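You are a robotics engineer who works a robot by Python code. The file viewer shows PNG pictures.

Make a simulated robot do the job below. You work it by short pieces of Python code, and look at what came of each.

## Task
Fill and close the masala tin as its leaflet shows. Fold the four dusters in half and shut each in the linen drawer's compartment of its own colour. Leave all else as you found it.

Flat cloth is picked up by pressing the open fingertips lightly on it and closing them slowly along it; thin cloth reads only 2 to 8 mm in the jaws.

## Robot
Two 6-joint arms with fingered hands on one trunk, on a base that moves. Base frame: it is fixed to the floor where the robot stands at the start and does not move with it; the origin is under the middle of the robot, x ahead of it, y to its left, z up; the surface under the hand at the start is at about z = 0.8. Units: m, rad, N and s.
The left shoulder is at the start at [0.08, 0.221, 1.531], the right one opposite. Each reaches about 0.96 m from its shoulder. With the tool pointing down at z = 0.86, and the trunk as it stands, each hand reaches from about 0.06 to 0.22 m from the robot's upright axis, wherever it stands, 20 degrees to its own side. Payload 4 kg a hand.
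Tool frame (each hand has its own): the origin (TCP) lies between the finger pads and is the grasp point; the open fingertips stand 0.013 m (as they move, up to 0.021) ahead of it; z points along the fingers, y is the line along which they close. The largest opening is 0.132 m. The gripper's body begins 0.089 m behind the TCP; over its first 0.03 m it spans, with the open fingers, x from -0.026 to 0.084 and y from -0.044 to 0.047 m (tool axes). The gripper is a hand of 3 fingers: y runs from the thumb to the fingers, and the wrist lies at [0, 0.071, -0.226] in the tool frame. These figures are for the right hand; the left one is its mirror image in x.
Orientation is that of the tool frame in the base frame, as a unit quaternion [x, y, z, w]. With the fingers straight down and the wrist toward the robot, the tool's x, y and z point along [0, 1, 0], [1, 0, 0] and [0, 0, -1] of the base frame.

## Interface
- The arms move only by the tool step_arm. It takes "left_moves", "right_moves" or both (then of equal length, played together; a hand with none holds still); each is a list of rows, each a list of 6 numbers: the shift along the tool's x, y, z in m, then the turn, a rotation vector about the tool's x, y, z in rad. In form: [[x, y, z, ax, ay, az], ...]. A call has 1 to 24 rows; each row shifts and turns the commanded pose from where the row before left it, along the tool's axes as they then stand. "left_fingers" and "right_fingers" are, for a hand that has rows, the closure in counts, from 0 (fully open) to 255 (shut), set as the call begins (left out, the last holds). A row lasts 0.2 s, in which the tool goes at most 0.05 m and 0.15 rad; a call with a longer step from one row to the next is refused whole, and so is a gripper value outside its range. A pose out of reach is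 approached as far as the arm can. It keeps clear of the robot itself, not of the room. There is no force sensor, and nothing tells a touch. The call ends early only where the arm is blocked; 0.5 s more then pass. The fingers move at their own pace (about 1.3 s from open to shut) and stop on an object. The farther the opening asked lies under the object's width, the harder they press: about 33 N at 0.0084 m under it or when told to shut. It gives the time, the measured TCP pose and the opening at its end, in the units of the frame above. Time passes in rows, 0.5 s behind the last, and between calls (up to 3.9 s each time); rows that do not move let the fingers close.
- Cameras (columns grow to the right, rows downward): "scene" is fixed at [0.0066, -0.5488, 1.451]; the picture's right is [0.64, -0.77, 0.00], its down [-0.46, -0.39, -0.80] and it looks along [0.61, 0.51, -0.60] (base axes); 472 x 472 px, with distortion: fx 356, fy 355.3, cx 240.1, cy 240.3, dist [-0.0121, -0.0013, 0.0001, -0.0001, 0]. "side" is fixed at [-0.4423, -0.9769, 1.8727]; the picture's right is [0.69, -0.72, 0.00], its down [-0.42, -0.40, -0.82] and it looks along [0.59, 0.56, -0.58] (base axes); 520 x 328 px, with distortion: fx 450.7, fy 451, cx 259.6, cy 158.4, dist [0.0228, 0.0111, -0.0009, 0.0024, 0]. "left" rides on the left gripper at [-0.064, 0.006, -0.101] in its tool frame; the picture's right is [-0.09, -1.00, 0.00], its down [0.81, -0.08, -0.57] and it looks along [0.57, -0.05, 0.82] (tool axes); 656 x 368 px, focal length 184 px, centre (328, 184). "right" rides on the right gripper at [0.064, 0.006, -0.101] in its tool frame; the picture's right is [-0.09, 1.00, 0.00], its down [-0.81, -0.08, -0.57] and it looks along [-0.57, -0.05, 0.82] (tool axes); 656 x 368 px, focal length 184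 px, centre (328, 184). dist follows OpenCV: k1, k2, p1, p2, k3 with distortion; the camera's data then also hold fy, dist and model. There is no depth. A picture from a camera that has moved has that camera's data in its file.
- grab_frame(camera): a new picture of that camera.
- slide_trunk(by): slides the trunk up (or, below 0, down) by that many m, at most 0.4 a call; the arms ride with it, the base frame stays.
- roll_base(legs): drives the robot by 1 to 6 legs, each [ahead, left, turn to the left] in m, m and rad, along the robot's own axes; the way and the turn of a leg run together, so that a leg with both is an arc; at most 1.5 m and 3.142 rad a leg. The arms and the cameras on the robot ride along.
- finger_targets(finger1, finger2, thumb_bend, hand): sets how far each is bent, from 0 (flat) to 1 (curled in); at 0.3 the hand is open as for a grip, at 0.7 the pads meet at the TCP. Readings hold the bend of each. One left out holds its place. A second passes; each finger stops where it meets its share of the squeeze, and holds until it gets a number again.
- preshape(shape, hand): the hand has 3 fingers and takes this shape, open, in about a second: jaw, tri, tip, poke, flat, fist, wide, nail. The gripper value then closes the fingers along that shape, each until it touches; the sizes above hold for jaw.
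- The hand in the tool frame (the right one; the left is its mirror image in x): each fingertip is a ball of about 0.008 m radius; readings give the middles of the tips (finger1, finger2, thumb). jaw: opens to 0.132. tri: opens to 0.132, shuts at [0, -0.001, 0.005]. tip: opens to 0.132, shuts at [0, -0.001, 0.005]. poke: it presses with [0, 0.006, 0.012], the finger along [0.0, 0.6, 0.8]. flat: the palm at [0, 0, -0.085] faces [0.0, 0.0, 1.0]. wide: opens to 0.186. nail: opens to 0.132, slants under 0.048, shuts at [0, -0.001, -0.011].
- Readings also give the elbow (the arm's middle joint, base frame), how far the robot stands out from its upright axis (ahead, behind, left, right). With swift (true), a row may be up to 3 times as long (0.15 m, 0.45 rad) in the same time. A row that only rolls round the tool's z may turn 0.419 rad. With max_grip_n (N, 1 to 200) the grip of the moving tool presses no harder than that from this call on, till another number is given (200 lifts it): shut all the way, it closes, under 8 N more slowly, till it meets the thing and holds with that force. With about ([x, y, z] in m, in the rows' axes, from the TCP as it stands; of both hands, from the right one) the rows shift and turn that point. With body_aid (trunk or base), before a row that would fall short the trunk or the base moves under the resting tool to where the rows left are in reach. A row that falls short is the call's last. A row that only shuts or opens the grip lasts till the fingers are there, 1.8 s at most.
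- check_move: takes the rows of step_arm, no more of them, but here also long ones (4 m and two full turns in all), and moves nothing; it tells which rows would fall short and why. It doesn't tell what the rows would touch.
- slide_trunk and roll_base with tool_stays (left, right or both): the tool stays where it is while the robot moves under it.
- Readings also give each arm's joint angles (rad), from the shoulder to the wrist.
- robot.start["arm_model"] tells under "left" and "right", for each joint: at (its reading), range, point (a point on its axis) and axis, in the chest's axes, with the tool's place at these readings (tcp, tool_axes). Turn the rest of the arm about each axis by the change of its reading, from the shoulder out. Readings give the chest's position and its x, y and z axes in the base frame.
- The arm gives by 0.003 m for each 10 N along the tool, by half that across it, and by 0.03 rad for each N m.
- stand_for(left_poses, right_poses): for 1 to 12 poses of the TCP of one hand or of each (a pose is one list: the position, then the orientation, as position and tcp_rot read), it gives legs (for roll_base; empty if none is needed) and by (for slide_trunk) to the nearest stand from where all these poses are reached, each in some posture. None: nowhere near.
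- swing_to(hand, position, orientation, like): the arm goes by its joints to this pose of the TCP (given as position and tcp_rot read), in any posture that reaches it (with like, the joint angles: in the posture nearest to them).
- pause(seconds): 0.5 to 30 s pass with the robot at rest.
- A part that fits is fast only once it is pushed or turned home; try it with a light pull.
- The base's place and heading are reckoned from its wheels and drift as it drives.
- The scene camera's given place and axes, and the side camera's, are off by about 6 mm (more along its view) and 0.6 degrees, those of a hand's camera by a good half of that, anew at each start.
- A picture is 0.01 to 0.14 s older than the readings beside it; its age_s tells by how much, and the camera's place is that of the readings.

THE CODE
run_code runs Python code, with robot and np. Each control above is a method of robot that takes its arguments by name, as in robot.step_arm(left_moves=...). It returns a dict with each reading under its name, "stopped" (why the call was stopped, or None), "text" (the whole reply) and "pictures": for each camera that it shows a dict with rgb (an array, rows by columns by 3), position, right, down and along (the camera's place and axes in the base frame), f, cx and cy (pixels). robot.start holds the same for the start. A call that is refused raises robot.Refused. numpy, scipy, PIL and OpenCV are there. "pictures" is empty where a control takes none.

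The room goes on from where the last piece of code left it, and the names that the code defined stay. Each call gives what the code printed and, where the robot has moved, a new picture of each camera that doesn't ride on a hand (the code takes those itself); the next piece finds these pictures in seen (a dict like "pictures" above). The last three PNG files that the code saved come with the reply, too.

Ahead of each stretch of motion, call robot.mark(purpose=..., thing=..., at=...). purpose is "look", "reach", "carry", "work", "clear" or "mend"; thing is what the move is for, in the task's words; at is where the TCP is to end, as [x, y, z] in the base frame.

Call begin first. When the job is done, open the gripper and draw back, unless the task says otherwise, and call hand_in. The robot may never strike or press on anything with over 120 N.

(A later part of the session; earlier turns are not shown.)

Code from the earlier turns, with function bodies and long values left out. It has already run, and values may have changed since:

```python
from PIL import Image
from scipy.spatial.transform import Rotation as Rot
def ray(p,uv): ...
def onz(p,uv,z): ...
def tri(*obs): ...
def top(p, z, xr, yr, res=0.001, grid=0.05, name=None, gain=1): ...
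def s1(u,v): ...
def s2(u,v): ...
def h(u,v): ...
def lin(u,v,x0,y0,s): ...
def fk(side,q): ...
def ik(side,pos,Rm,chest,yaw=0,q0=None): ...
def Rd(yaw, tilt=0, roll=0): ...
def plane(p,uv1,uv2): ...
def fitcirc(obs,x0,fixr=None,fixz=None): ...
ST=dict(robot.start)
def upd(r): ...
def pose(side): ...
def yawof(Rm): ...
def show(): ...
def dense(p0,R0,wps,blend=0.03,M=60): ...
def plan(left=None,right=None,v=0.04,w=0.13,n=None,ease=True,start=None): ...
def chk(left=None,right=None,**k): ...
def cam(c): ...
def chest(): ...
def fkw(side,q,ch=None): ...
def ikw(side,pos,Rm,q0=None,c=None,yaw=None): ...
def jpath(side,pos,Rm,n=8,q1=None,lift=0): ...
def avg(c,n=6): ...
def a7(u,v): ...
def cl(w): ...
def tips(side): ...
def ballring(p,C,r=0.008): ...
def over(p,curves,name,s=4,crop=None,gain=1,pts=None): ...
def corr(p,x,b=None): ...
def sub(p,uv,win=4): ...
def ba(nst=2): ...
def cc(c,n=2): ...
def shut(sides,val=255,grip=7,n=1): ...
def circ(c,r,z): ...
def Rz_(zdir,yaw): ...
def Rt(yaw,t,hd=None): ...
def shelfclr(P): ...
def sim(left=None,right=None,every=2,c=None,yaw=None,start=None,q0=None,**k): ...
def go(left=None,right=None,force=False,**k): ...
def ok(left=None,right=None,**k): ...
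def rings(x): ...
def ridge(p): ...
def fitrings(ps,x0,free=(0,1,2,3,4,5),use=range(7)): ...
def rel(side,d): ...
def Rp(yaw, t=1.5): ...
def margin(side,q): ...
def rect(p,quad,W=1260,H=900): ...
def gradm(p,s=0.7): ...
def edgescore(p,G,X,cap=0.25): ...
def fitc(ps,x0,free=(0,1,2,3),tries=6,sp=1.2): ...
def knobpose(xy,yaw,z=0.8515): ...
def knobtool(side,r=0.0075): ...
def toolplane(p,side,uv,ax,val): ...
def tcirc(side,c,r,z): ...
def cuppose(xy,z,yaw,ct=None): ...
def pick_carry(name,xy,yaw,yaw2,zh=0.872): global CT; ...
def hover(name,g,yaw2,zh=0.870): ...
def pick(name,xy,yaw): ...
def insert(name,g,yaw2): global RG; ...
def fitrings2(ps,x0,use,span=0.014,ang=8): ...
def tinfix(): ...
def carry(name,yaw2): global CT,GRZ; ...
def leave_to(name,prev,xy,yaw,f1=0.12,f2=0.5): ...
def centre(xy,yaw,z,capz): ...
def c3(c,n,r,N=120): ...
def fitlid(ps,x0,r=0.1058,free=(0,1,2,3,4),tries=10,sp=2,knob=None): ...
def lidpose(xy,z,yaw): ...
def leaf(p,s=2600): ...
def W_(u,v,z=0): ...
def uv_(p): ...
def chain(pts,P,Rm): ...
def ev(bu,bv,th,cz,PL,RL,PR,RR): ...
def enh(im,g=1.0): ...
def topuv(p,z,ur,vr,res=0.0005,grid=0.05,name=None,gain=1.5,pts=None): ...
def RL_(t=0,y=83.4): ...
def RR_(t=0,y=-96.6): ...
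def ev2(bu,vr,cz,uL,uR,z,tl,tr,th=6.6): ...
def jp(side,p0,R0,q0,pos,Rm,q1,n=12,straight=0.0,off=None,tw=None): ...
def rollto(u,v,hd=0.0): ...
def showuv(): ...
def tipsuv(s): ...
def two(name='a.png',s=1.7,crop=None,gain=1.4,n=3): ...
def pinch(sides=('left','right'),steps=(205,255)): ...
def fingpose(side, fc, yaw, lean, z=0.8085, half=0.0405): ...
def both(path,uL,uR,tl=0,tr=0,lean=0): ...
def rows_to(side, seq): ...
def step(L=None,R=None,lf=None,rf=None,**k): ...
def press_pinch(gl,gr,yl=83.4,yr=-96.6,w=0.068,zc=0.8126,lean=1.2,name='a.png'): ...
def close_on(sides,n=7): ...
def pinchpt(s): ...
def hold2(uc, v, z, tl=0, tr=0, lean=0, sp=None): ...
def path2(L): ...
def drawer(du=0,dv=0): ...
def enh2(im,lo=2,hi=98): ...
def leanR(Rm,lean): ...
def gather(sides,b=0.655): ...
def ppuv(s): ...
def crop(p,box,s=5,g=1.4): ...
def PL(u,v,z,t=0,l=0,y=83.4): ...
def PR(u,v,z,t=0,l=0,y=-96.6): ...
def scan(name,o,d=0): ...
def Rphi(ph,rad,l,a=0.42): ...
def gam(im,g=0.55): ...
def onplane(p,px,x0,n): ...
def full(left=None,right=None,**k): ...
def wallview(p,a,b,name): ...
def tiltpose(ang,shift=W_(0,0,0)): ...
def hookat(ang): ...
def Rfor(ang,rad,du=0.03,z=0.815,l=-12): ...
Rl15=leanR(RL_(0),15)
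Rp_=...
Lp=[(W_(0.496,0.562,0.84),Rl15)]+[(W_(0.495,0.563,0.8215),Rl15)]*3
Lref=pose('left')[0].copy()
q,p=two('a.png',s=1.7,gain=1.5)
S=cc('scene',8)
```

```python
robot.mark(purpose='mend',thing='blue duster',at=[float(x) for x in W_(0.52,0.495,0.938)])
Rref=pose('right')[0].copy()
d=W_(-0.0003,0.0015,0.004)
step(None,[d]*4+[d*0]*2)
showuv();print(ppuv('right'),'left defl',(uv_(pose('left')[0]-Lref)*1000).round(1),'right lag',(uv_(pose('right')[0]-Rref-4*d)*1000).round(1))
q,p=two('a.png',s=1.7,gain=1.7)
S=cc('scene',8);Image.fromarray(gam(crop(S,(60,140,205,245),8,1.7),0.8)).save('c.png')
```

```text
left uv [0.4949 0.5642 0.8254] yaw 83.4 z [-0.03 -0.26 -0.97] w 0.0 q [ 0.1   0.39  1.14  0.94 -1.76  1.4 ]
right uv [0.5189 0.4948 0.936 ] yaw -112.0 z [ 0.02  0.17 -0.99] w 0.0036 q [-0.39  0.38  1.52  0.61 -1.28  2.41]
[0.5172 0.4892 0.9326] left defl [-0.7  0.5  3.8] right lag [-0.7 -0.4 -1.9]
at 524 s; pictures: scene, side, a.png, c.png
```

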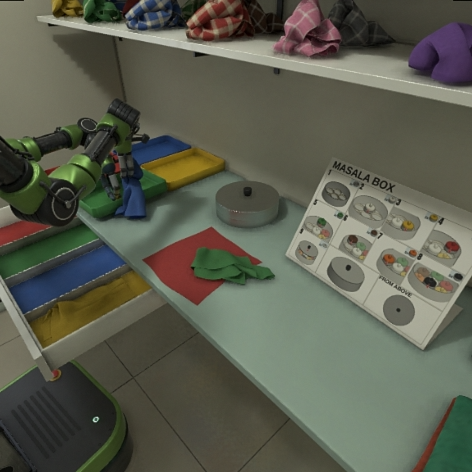

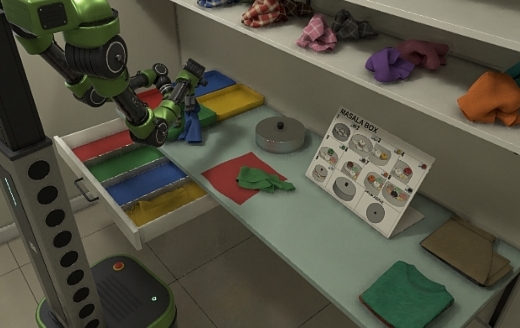

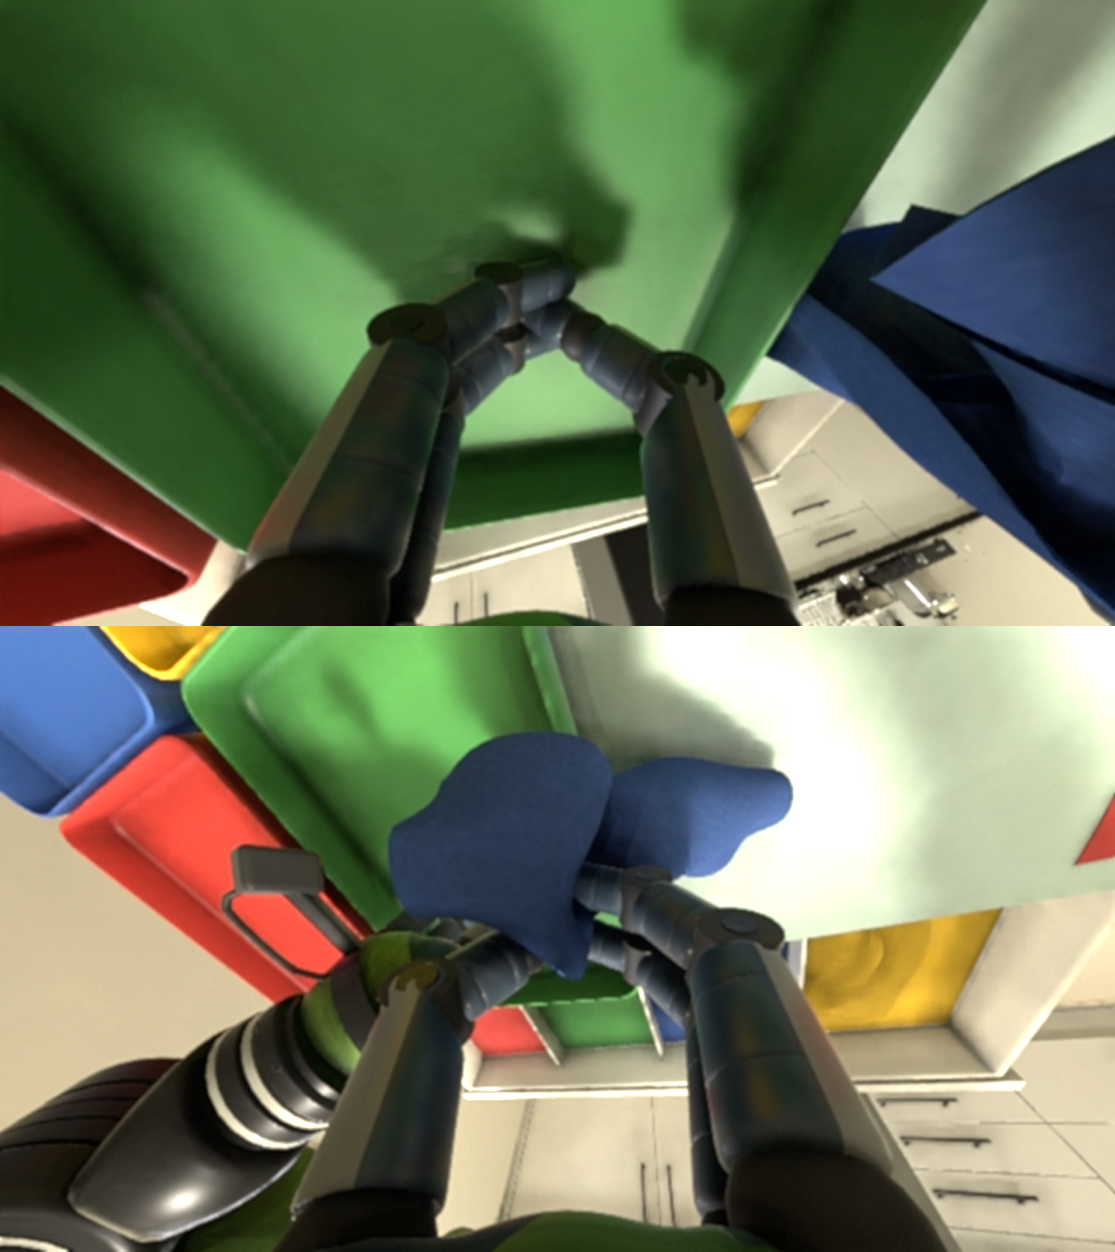

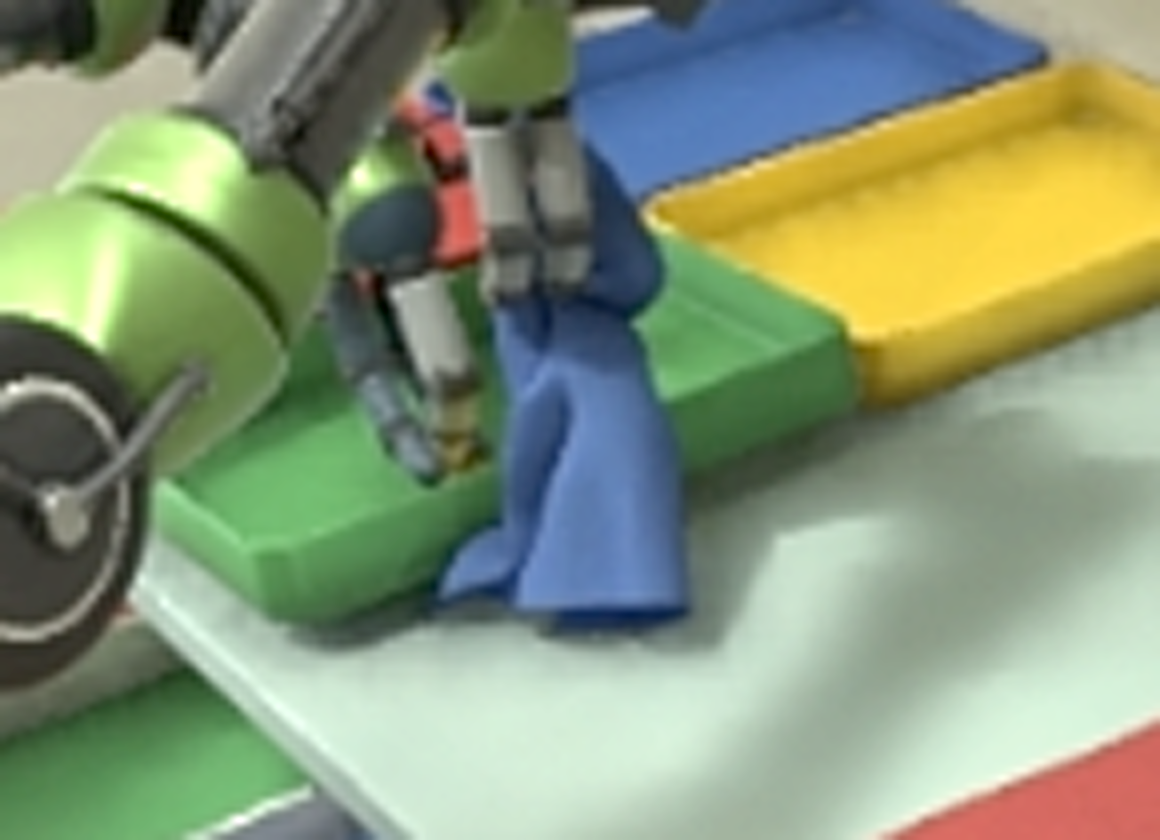

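```python
robot.mark(purpose='mend',thing='blue duster',at=[float(x) for x in W_(0.519,0.497,0.95)])
d2=W_(0,0.0005,0.004);dl=W_(0,0,-0.001)
step([dl]*4+[dl*0]*2,[d2]*4+[d2*0]*2)
showuv();print(ppuv('right'),'left defl',(uv_(pose('left')[0]-Lref-4*dl)*1000).round(1),'right lag',(uv_(pose('right')[0]-Rref-4*d-4*d2)*1000).round(1))
q,p=two('a.png',s=1.7,gain=1.7)
S=cc('scene',8);Image.fromarray(gam(crop(S,(60,140,205,245),8,1.7),0.8)).save('c.png')
```

```text
left uv [0.4963 0.5627 0.8229] yaw 83.4 z [-0.03 -0.26 -0.97] w 0.0 q [ 0.1   0.4   1.14  0.94 -1.76  1.39]
right uv [0.5174 0.4955 0.9509] yaw -112.1 z [ 0.02  0.17 -0.98] w 0.0028 q [-0.39  0.39  1.55  0.6  -1.3   2.43]
[0.5155 0.4891 0.9469] left defl [ 0.7 -1.   5.3] right lag [-2.1 -1.7 -3. ]
at 525 s; pictures: scene, side, a.png, c.png
```

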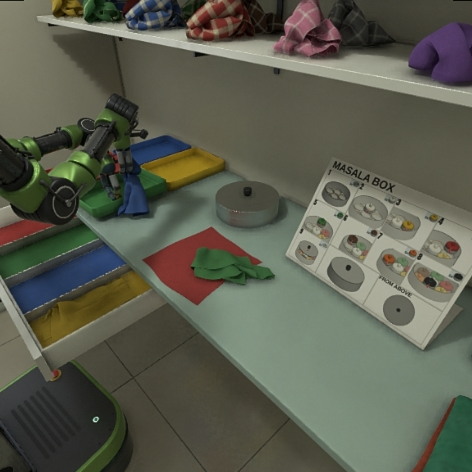

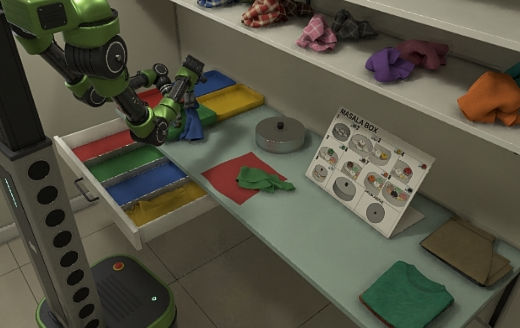

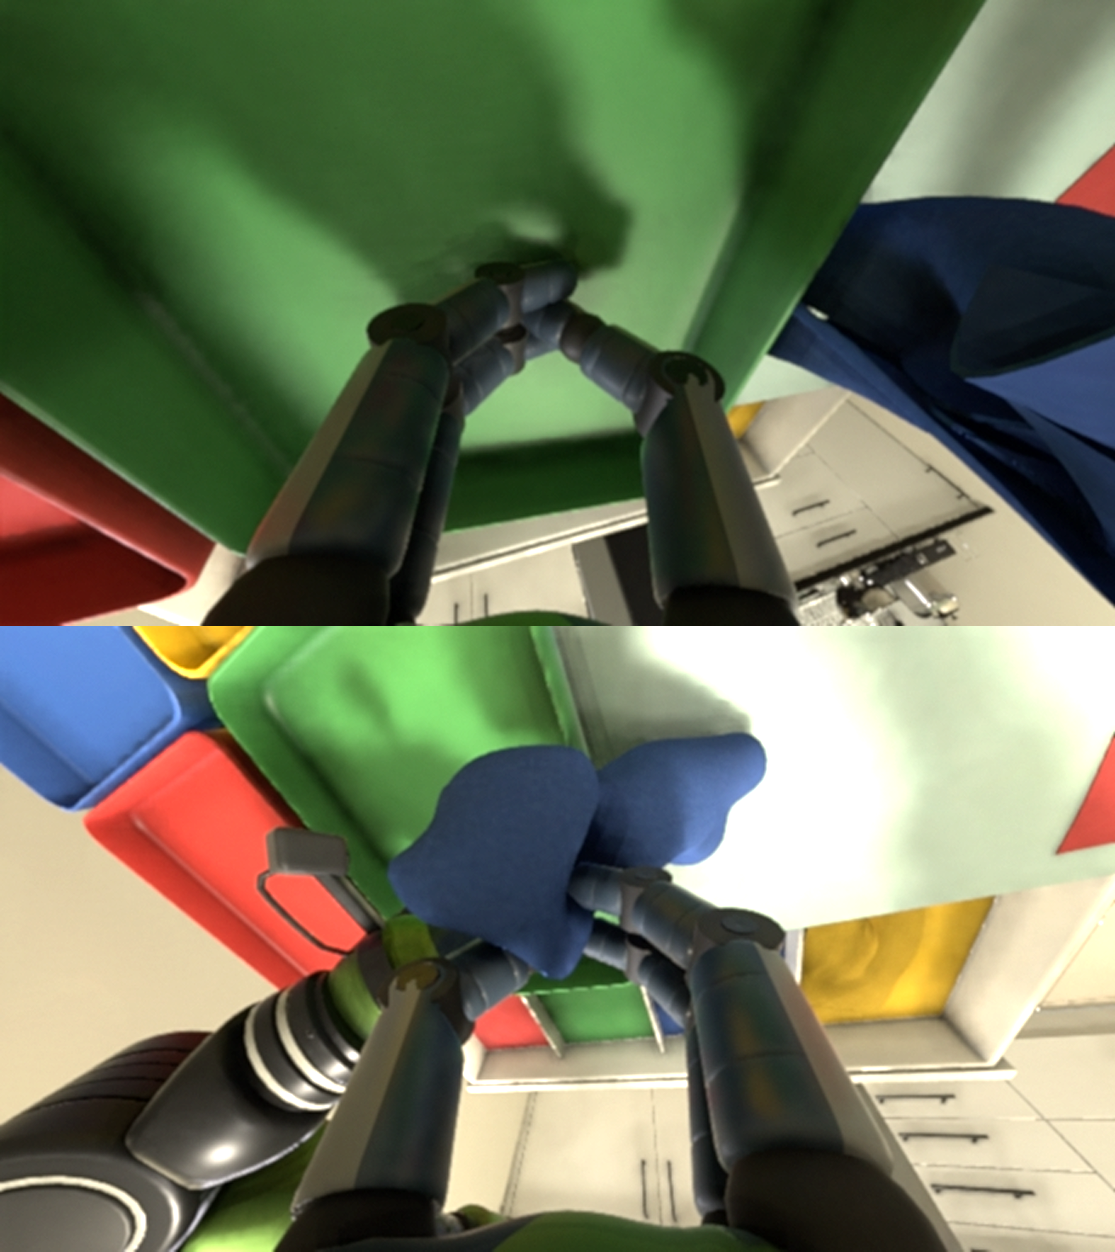

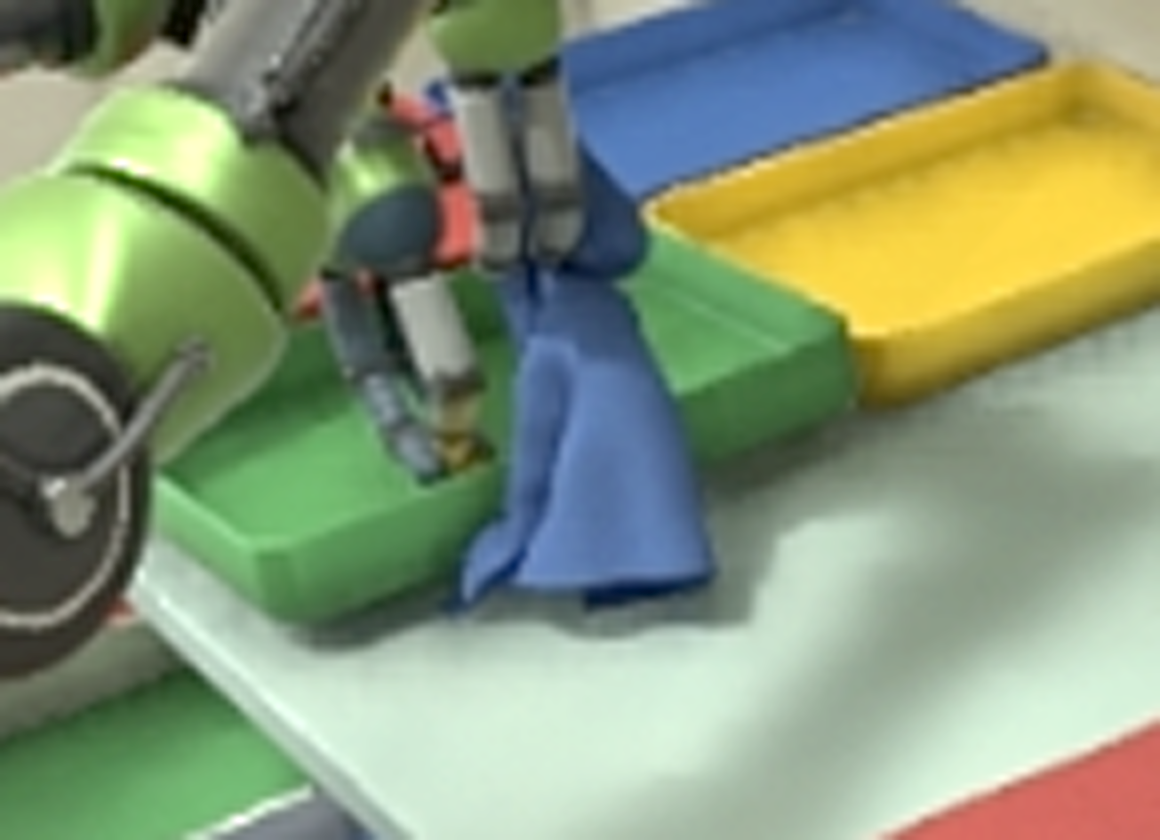

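```python
S=cc('scene',25);D=cc('side',25);q=cc('left',15);p=cc('right',10)
Image.fromarray(gam(crop(S,(105,165,160,225),17,2.0),0.8)).save('a.png')
Image.fromarray(gam(crop(q,(400,80,656,368),4,3.0),0.6)).save('b.png')
Image.fromarray(gam(crop(D,(165,95,220,155),17,2.0),0.8)).save('c.png')
print(ST['right_fingertips'])
```

```text
[[0.0115, 0.0109, 0.0044], [-0.0123, 0.0149, 0.0036], [-0.0002, 0.0016, 0.0006]]
at 525 s; pictures: a.png, b.png, c.png
```

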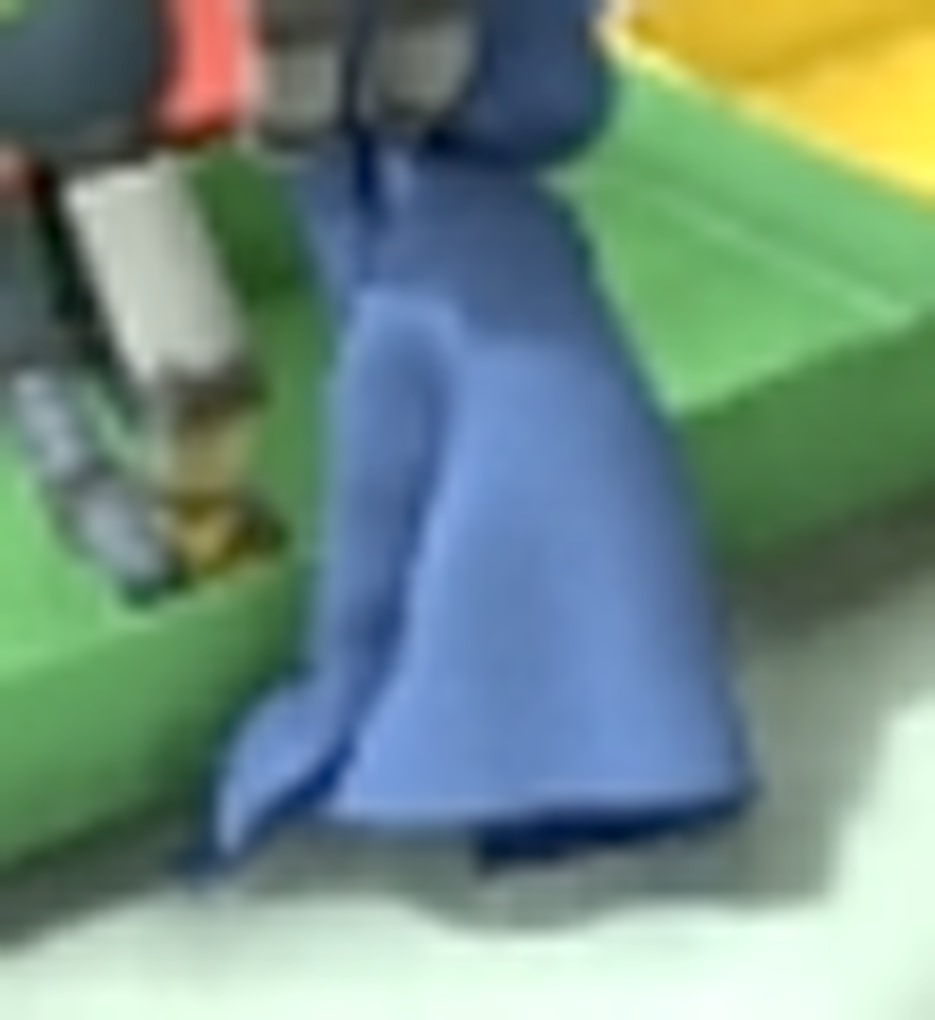

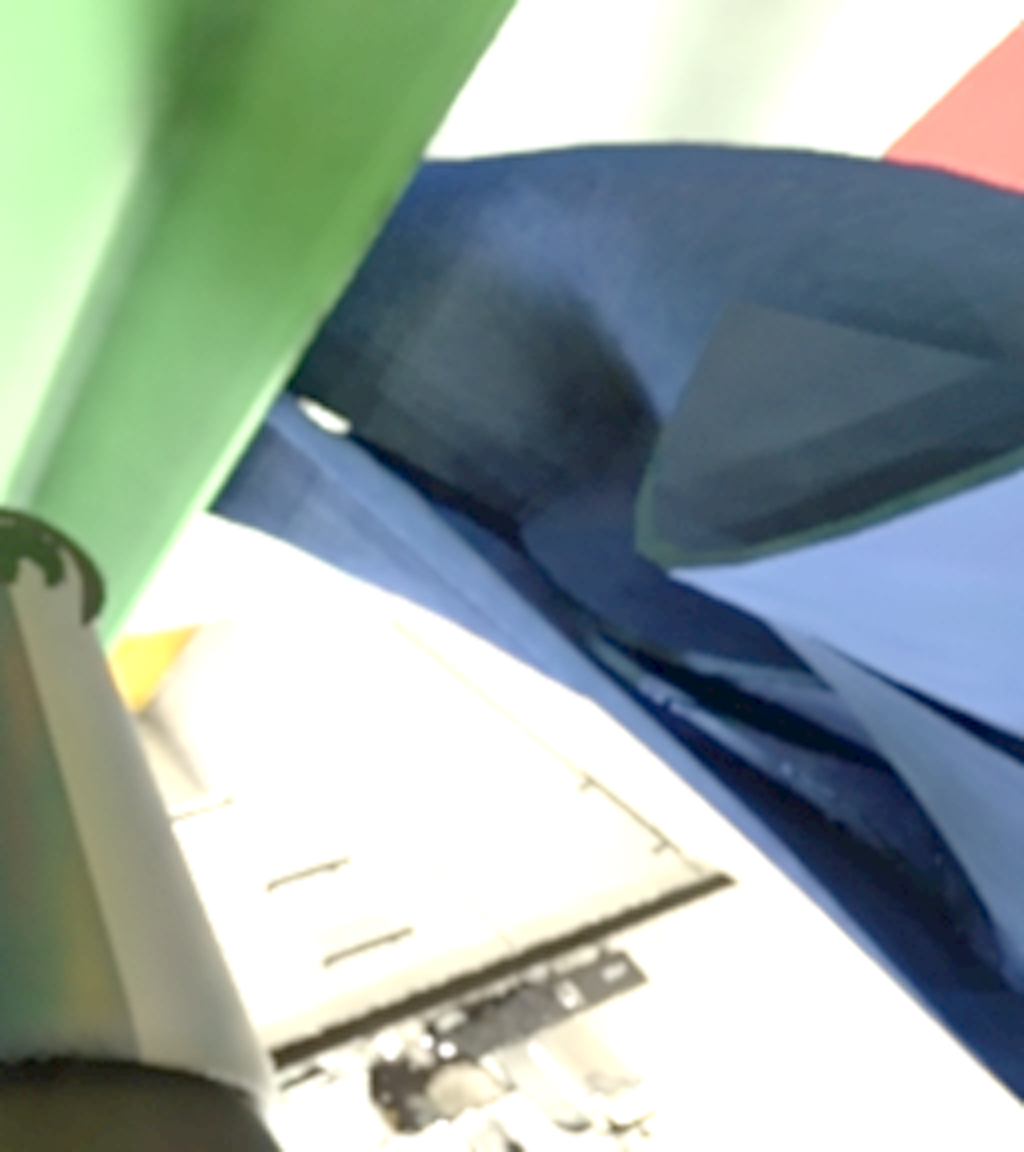

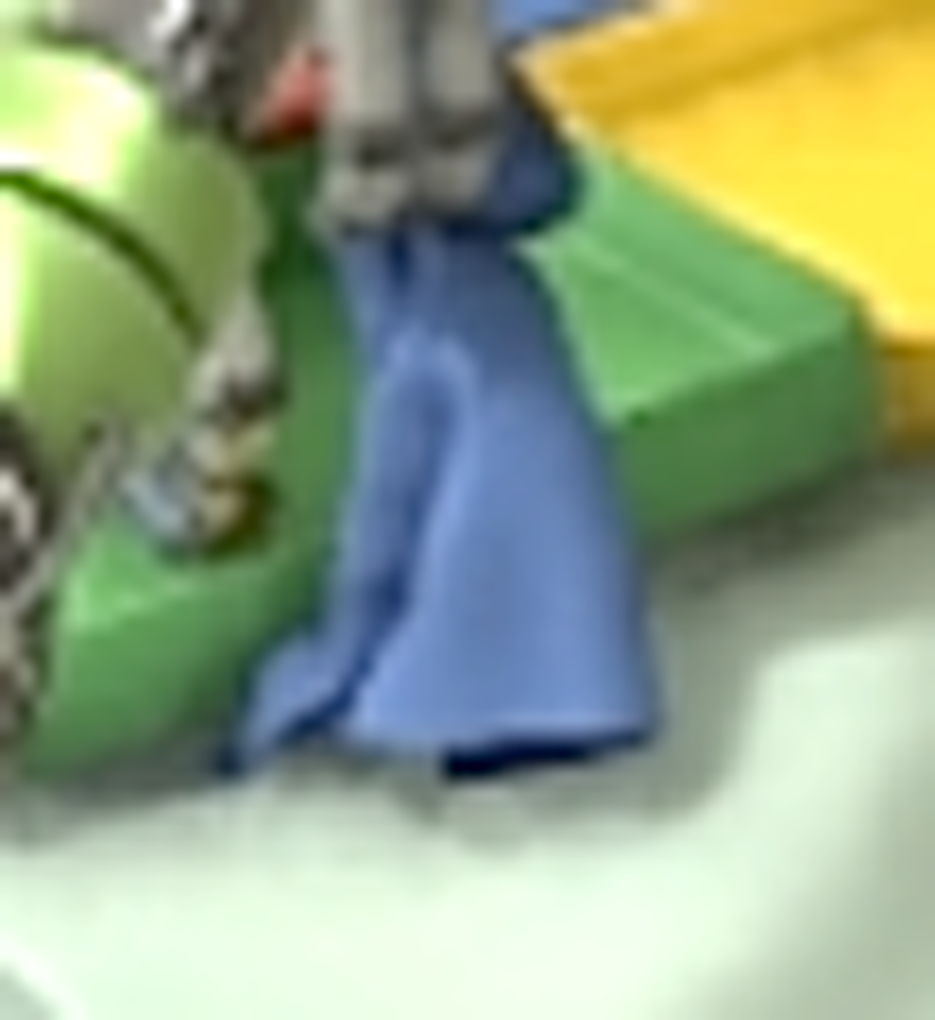

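```python
H2=np.array([0.505,0.497])
def onray(b,r): return H2+r*np.array([np.sin(np.radians(b)),-np.cos(np.radians(b))])
print(onray(35,0.088),onray(35,0.135),onray(-18,0.135))
lay=[(W_(0.53,0.475,0.925),leanR(Rd(-116),-8)),(W_(0.565,0.42,0.872),leanR(Rd(-130),-5)),(W_(0.586,0.39,0.826),Rd(-140))]
for yaw in (28,20,10):
    for tl in (0,):
        Rg=Rd(yaw);c=onray(35,0.088)
        path=lay+[(W_(0.58,0.385,0.87),Rd(-130)),(W_(0.55,0.39,0.88),Rd(-60)),(W_(c[0],c[1],0.855),Rg),(W_(c[0],c[1],0.814),Rg),(W_(*onray(5,0.09),0.819),Rd(-2)),(W_(*onray(-18,0.135),0.819),Rd(-24))]
        rows,_=plan(None,path,n=24);print(yaw,robot.check_move(right_moves=rows['right'])['text'].split('\n')[0][:330])
for yaw in (173,177):
    RlB=leanR(Rd(yaw),-6)
    Lp=[(W_(0.5,0.57,0.87),leanR(RL_(0),10)),(W_(0.53,0.62,0.872),Rd(130)),(W_(0.555,0.66,0.862),RlB),(W_(0.555,0.677,0.8225),RlB)]
    print(yaw,full(Lp,None,v=0.03)[:300])
```

```text
[0.5555 0.4249] [0.5824 0.3864] [0.4633 0.3686]
28 right hand would fall short: row 14, 15, 16, 18, 19, 20, 21, 22, 23, 24 (row 14: joint 5 at its end (1 is at the shoulder); short by 0.004 m and 0.192 rad; the last pose is in reach with the trunk moved by 0.05 m; with body_aid the robot looks for a place from which the rows are in reach)
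20 right hand would fall short: row 15, 16, 19, 20, 21, 22, 23, 24 (row 15: joint 5 at its end (1 is at the shoulder); short by 0.005 m and 0.175 rad; the last pose is in reach with the trunk moved by 0.05 m; with body_aid the robot looks for a place from which the rows are in reach)
10 right hand would fall short: row 17, 20, 21, 22, 23, 24 (row 17: joint 5 at its end (1 is at the shoulder); short by 0.003 m and 0.157 rad; the last pose is in reach with the trunk moved by 0.05 m; with body_aid the robot looks for a place from which the rows are in reach)
173 every row is in reach
left fingertips at the last pose, as now bent (base frame): [[0.631, 0.622, 0.816], [0.629, 0.598, 0.813], [0.624, 0.61, 0.817]]
177 every row is in reach
left fingertips at the last pose, as now bent (base frame): [[0.63, 0.622, 0.816], [0.629, 0.598, 0.813], [0.624, 0.61, 0.817]]
at 525 s; pictures: scene, side
```

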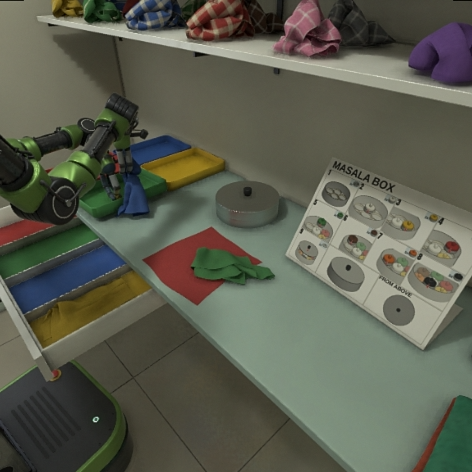

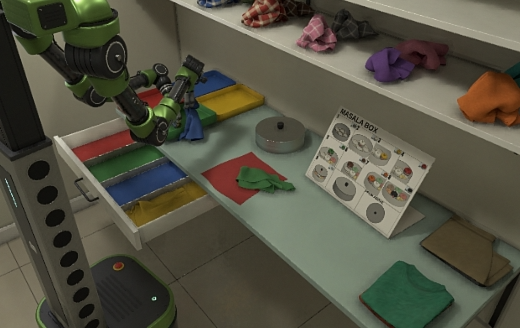

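```python
def P7(x): return [float(a) for a in x[0]]+[float(a) for a in Rot.from_matrix(x[1]).as_quat()]
c=onray(35,0.088)
Rs=[(W_(c[0],c[1],0.855),Rd(22)),(W_(c[0],c[1],0.814),Rd(22)),(W_(*onray(5,0.09),0.819),Rd(-2)),(W_(*onray(-18,0.14),0.819),Rd(-24))]
Ls=[(W_(0.555,0.677,0.8225),leanR(Rd(175),-6))]
print(robot.stand_for(left_poses=[P7(x) for x in Ls],right_poses=[P7(x) for x in Rs])['text'][:400])
```

```text
legs: None
by: None
at 525 s; pictures: scene, side
```

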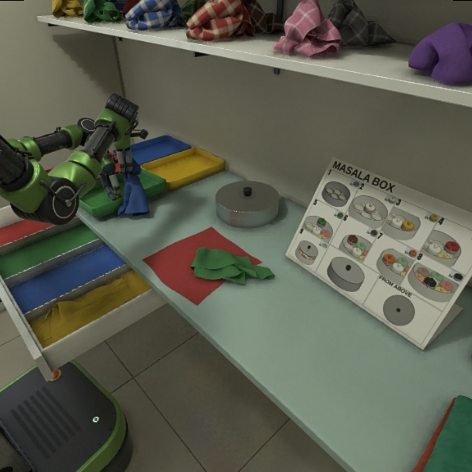

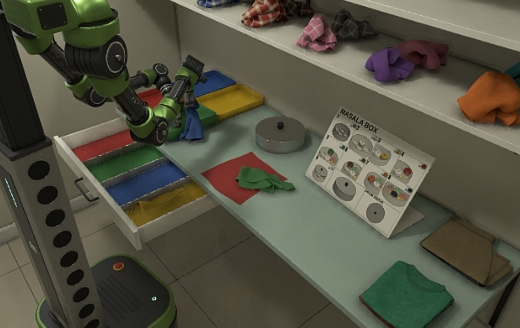

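```python
c0,Rc=chest();print(c0)
for dz in (0,0.03):
  for name,xy,z,yaws,tls in [('grip',onray(35,0.088),0.814,(28,15,0),(0,5)),('hover',onray(35,0.088),0.855,(20,),(0,10,20)),('mid',onray(5,0.09),0.82,(-2,),(10,20)),('pull',onray(-18,0.13),0.82,(-24,),(10,20,30)),('pull0',onray(0,0.13),0.82,(-10,),(10,20,30))]:
    for yw in yaws:
      for tl in tls:
        q_,e,pts=ikw('right',W_(xy[0],xy[1],z),Rt(yw,tl,-6.6),[-0.2,0.6,0,0.9,-0.2,-1.7,0.0],c0+[0,0,dz])
        print(dz,name,yw,tl,np.delete(q_,2).round(2),'e %.4f'%e)
```

```text
[-0.0127  0.334   1.406 ]
0 grip 28 0 [-0.4   0.95  0.21 -0.03 -1.79 -0.05] e 0.0181
0 grip 28 5 [-0.41  0.95  0.21 -0.06 -1.76 -0.01] e 0.0072
0 grip 15 0 [-0.37  0.95  0.21  0.1  -1.79  0.14] e 0.0176
0 grip 15 5 [-0.39  0.95  0.21  0.07 -1.75  0.17] e 0.0063
0 grip 0 0 [-0.34  0.95  0.21  0.25 -1.76  0.36] e 0.0148
0 grip 0 5 [-0.36  0.94  0.21  0.22 -1.72  0.37] e 0.0032
0 hover 20 0 [-0.38  1.    0.21  0.05 -1.89  0.07] e 0.0054
0 hover 20 10 [-0.41  0.76  0.69 -0.01 -2.01  0.14] e 0.0043
0 hover 20 20 [-0.45  0.59  1.   -0.08 -2.    0.18] e 0.0000
0 mid -2 10 [-0.38  0.54  1.    0.24 -2.01  0.52] e 0.0006
0 mid -2 20 [-0.42  0.42  1.2   0.15 -1.93  0.54] e 0.0000
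0 pull -24 10 [-0.33  0.3   1.37  0.44 -1.99  0.89] e 0.0000
0 pull -24 20 [-0.37  0.2   1.51  0.35 -1.88  0.88] e 0.0000
0 pull -24 30 [-0.42  0.1   1.61  0.25 -1.73  0.87] e 0.0000
0 pull0 -10 10 [-0.31  0.42  1.17  0.29 -2.01  0.6 ] e 0.0085
0 pull0 -10 20 [-0.35  0.32  1.35  0.21 -1.95  0.61] e 0.0000
0 pull0 -10 30 [-0.39  0.22  1.47  0.13 -1.82  0.62] e 0.0000
0.03 grip 28 0 [-0.4   0.91  0.21 -0.03 -1.72 -0.05] e 0.0283
0.03 grip 28 5 [-0.41  0.91  0.21 -0.06 -1.68 -0.01] e 0.0175
0.03 grip 15 0 [-0.37  0.91  0.21  0.1  -1.71  0.14] e 0.0278
0.03 grip 15 5 [-0.39  0.91  0.21  0.07 -1.67  0.16] e 0.0167
0.03 grip 0 0 [-0.34  0.91  0.21  0.25 -1.68  0.34] e 0.0251
0.03 grip 0 5 [-0.36  0.9   0.21  0.22 -1.64  0.36] e 0.0136
0.03 hover 20 0 [-0.38  0.96  0.21  0.05 -1.82  0.07] e 0.0145
0.03 hover 20 10 [-0.41  0.78  0.57 -0.01 -1.9   0.13] e 0.0000
0.03 hover 20 20 [-0.45  0.61  0.89 -0.08 -1.9   0.19] e 0.0000
0.03 mid -2 10 [-0.38  0.56  0.87  0.23 -1.91  0.49] e 0.0000
0.03 mid -2 20 [-0.42  0.43  1.09  0.15 -1.84  0.53] e 0.0000
0.03 pull -24 10 [-0.33  0.3   1.27  0.43 -1.91  0.85] e 0.0000
0.03 pull -24 20 [-0.37  0.2   1.42  0.34 -1.79  0.84] e 0.0000
0.03 pull -24 30 [-0.42  0.1   1.52  0.24 -1.65  0.85] e 0.0000
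0.03 pull0 -10 10 [-0.31  0.44  1.06  0.28 -1.95  0.57] e 0.0000
0.03 pull0 -10 20 [-0.35  0.32  1.25  0.21 -1.86  0.59] e 0.0000
0.03 pull0 -10 30 [-0.39  0.22  1.38  0.12 -1.73  0.61] e 0.0000
at 525 s; pictures: none, as the robot has not moved
```

```python
RlB=leanR(Rd(162),-6)
Lp=[(W_(0.50,0.567,0.85),leanR(RL_(0),12)),(W_(0.54,0.62,0.862),leanR(Rd(125),2)),(W_(0.575,0.657,0.85),RlB),(W_(0.578,0.669,0.8225),RlB)]
Rp_=[(W_(0.52,0.47,0.915),leanR(Rt(-100,3,-6.6),-6)),(W_(0.515,0.435,0.878),Rt(-75,12,-6.6)),(W_(0.495,0.412,0.843),Rt(-45,22,-6.6)),(W_(0.474,0.40,0.823),Rt(-24,24,-6.6))]
print(full(Lp,Rp_,v=0.02)[:400])
print(full(Lp+[Lp[-1]],Rp_+[(W_(0.45,0.335,0.823),Rt(-24,24,-6.6))],v=0.025)[:400])
print(uv_(Rt(-24,24,-6.6)[:,0]),uv_(Rt(-24,24,-6.6)[:,1]),uv_(Rt(-24,24,-6.6)[:,2]))
```

```text
every row is in reach
left fingertips at the last pose, as now bent (base frame): [[0.655, 0.611, 0.816], [0.648, 0.588, 0.813], [0.646, 0.601, 0.817]]
right fingertips at the last pose, as now bent (base frame): [[0.532, 0.35, 0.828], [0.525, 0.327, 0.826], [0.518, 0.343, 0.827]]
every row is in reach
left fingertips at the last pose, as now bent (base frame): [[0.655, 0.611, 0.816], [0.648, 0.588, 0.813], [0.646, 0.601, 0.818]]
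right fingertips at the last pose, as now bent (base frame): [[0.5, 0.289, 0.828], [0.494, 0.266, 0.826], [0.487, 0.281, 0.827]]
[0.2732 0.9542 0.1216] [ 0.8717 -0.299   0.3881] [ 0.4067  0.     -0.9135]
at 525 s; pictures: scene, side
```

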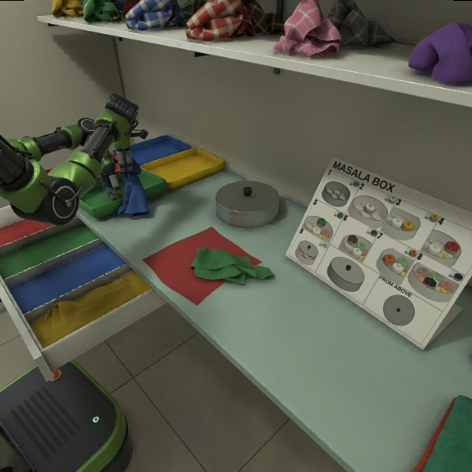

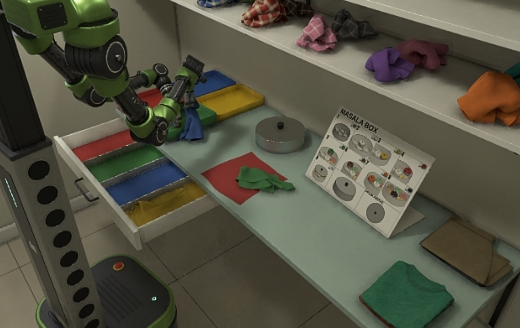

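```python
Lp=[(W_(0.50,0.567,0.845),leanR(RL_(0),12)),(W_(0.54,0.62,0.862),leanR(Rd(125),2)),(W_(0.575,0.657,0.853),RlB),(W_(0.578,0.668,0.8275),RlB)]
Rp_=[(W_(0.52,0.47,0.905),leanR(Rt(-100,3,-6.6),-6)),(W_(0.512,0.437,0.868),Rt(-75,12,-6.6)),(W_(0.492,0.414,0.833),Rt(-45,22,-6.6)),(W_(0.468,0.402,0.812),Rt(-24,24,-6.6))]
robot.mark(purpose='mend',thing='blue duster',at=[float(x) for x in Rp_[-1][0]])
go(Lp,Rp_,v=0.02)
showuv();print(ppuv('right'),tipsuv('right').round(4).tolist(),tipsuv('left').round(4).tolist())
Lref=pose('left')[0].copy();Rref=pose('right')[0].copy()
q,p=two('a.png',s=1.7,gain=1.5)
S=cc('scene',8);Image.fromarray(gam(crop(S,(60,150,205,255),8,1.7),0.8)).save('c.png')
```

```text
left 18 rows; at [0.6512 0.5974 0.822 ] err mm [ 0.3  0.3 -5.5] deg 0.3 w 0.0
right 18 rows; at [0.5139 0.3474 0.8183] err mm [2.8 1.9 6.3] deg 0.6 w 0.0036
left uv [0.5782 0.6683 0.822 ] yaw 162.2 z [ 0.01  0.11 -0.99] w 0.0 q [ 0.03  0.4   1.2   0.2  -0.95  2.66]
right uv [0.4706 0.4042 0.8183] yaw -25.9 z [ 0.41 -0.04 -0.91] w 0.0036 q [-0.44  0.2   1.5   0.31 -1.78  0.91]
[0.4774 0.4022 0.8186] [[0.485, 0.4118, 0.8201], [0.4794, 0.39, 0.8193], [0.4721, 0.4035, 0.8184]] [[0.5813, 0.68, 0.8209], [0.579, 0.656, 0.8178], [0.5754, 0.6691, 0.8237]]
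at 530 s; pictures: scene, side, a.png, c.png
```

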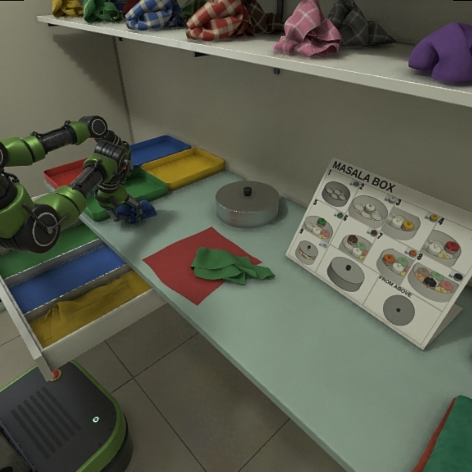

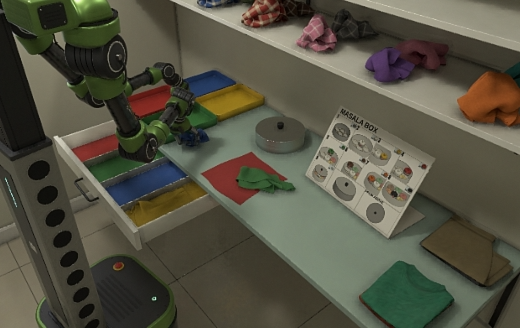

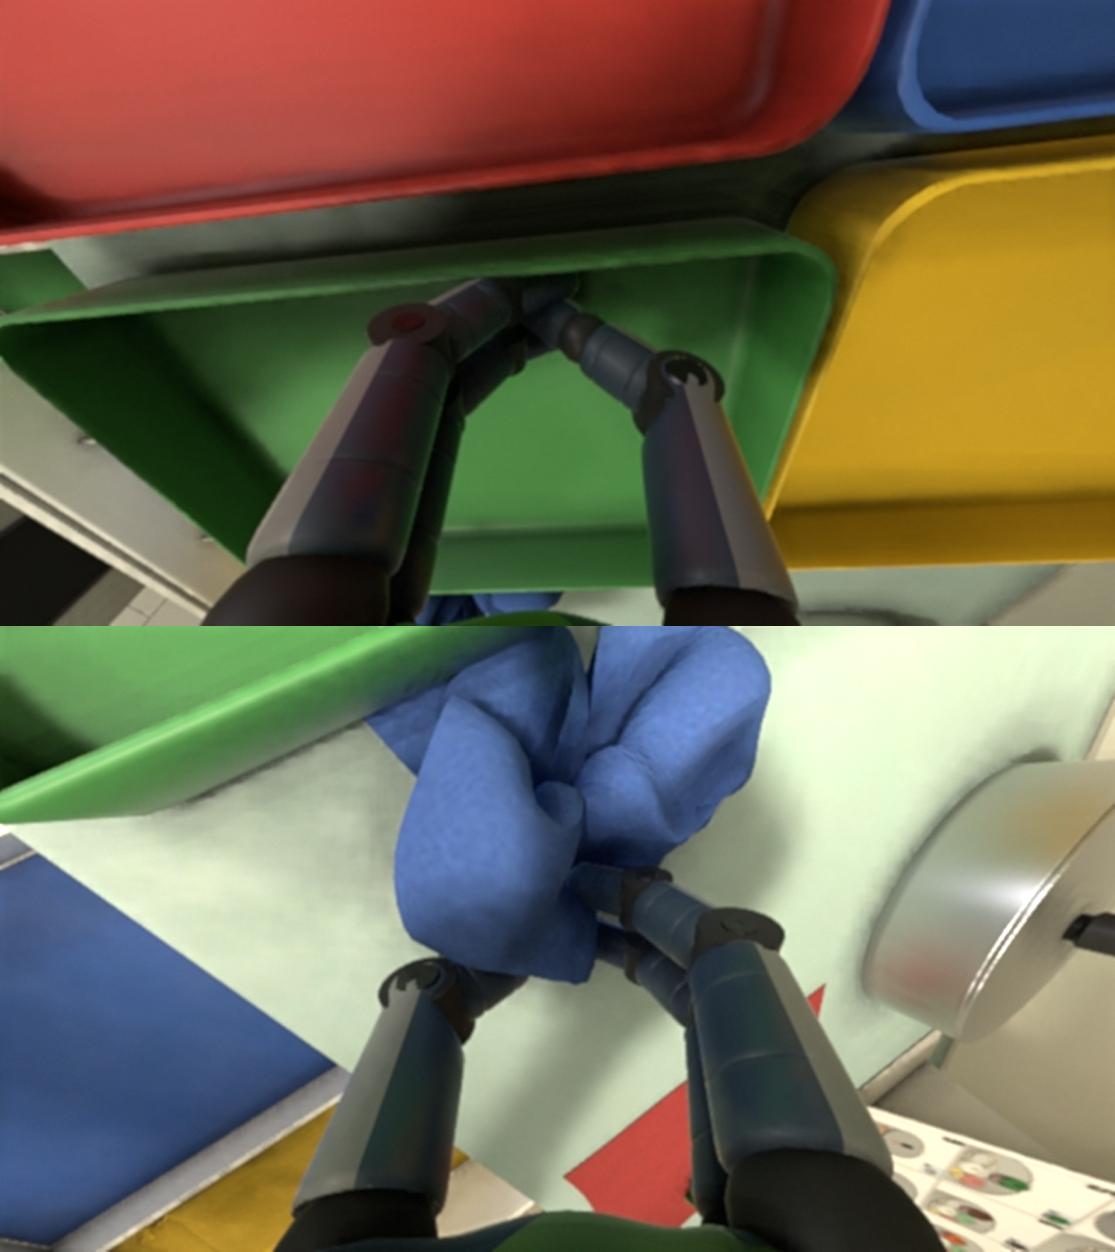

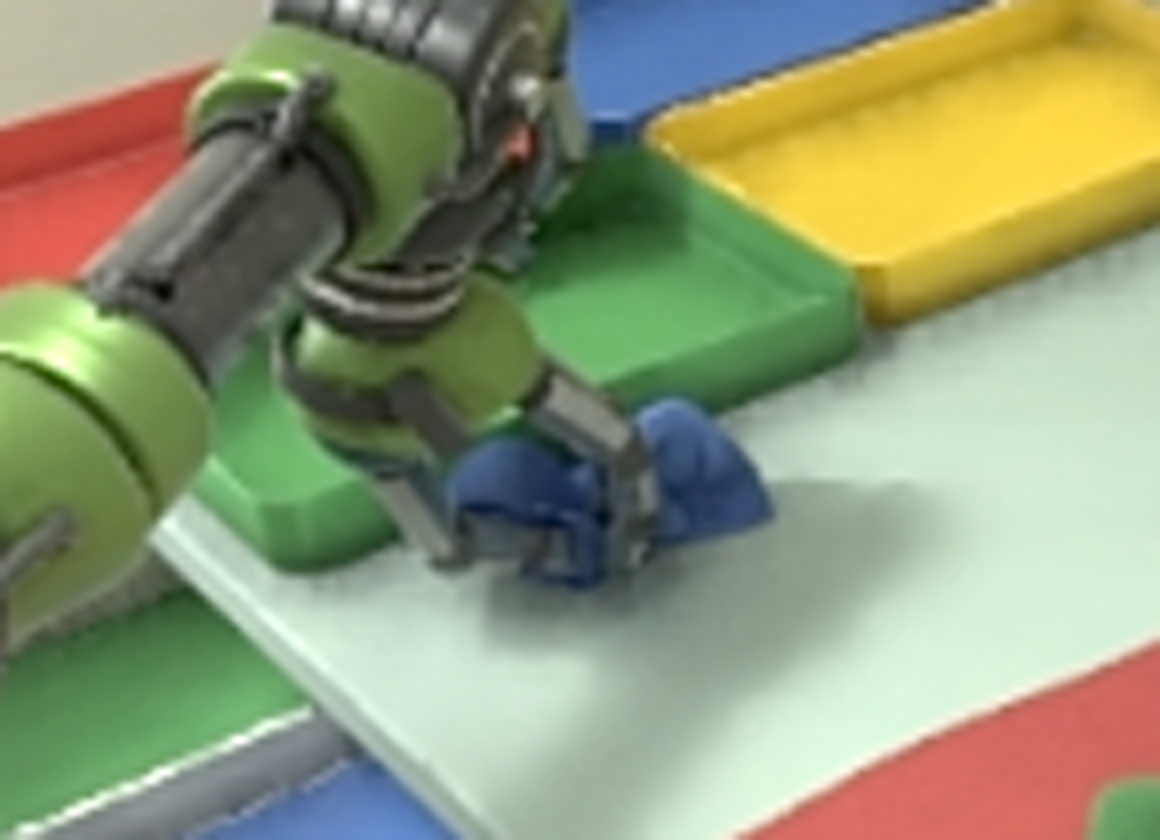

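```python
dpk=W_(-0.33,-0.944,0);acc=0
def pull(mm,n=4,dirv=None,z=0):
    global acc
    dv=(dpk if dirv is None else dirv)*mm/1000/n+W_(0,0,z/n)
    robot.mark(purpose='mend',thing='blue duster',at=[float(x) for x in pose('right')[0]+dv*n])
    step(None,[dv]*n+[dv*0]*2);acc=acc+dv*n
    showuv();print('left defl',(uv_(pose('left')[0]-Lref)*1000).round(1),'right lag',(uv_(pose('right')[0]-Rref-acc)*1000).round(1),ST['right_fingertips'])
    global q,p,S
    q,p=two('a.png',s=1.7,gain=1.5)
    S=cc('scene',8);Image.fromarray(gam(crop(S,(75,175,185,250),10,1.7),0.8)).save('c.png')
pull(20)
```

```text
left uv [0.5766 0.6674 0.8221] yaw 162.2 z [ 0.01  0.11 -0.99] w 0.0 q [ 0.03  0.4   1.21  0.19 -0.95  2.66]
right uv [0.4634 0.3901 0.8178] yaw -25.6 z [ 0.41 -0.03 -0.91] w 0.0036 q [-0.42  0.16  1.55  0.32 -1.79  0.89]
left defl [-1.6 -0.9  0.1] right lag [-0.5  4.8 -0.5] [[0.0115, 0.0109, 0.0044], [-0.0109, 0.0124, 0.0026], [-0.0002, 0.0016, 0.0006]]
at 531 s; pictures: scene, side, a.png, c.png
```

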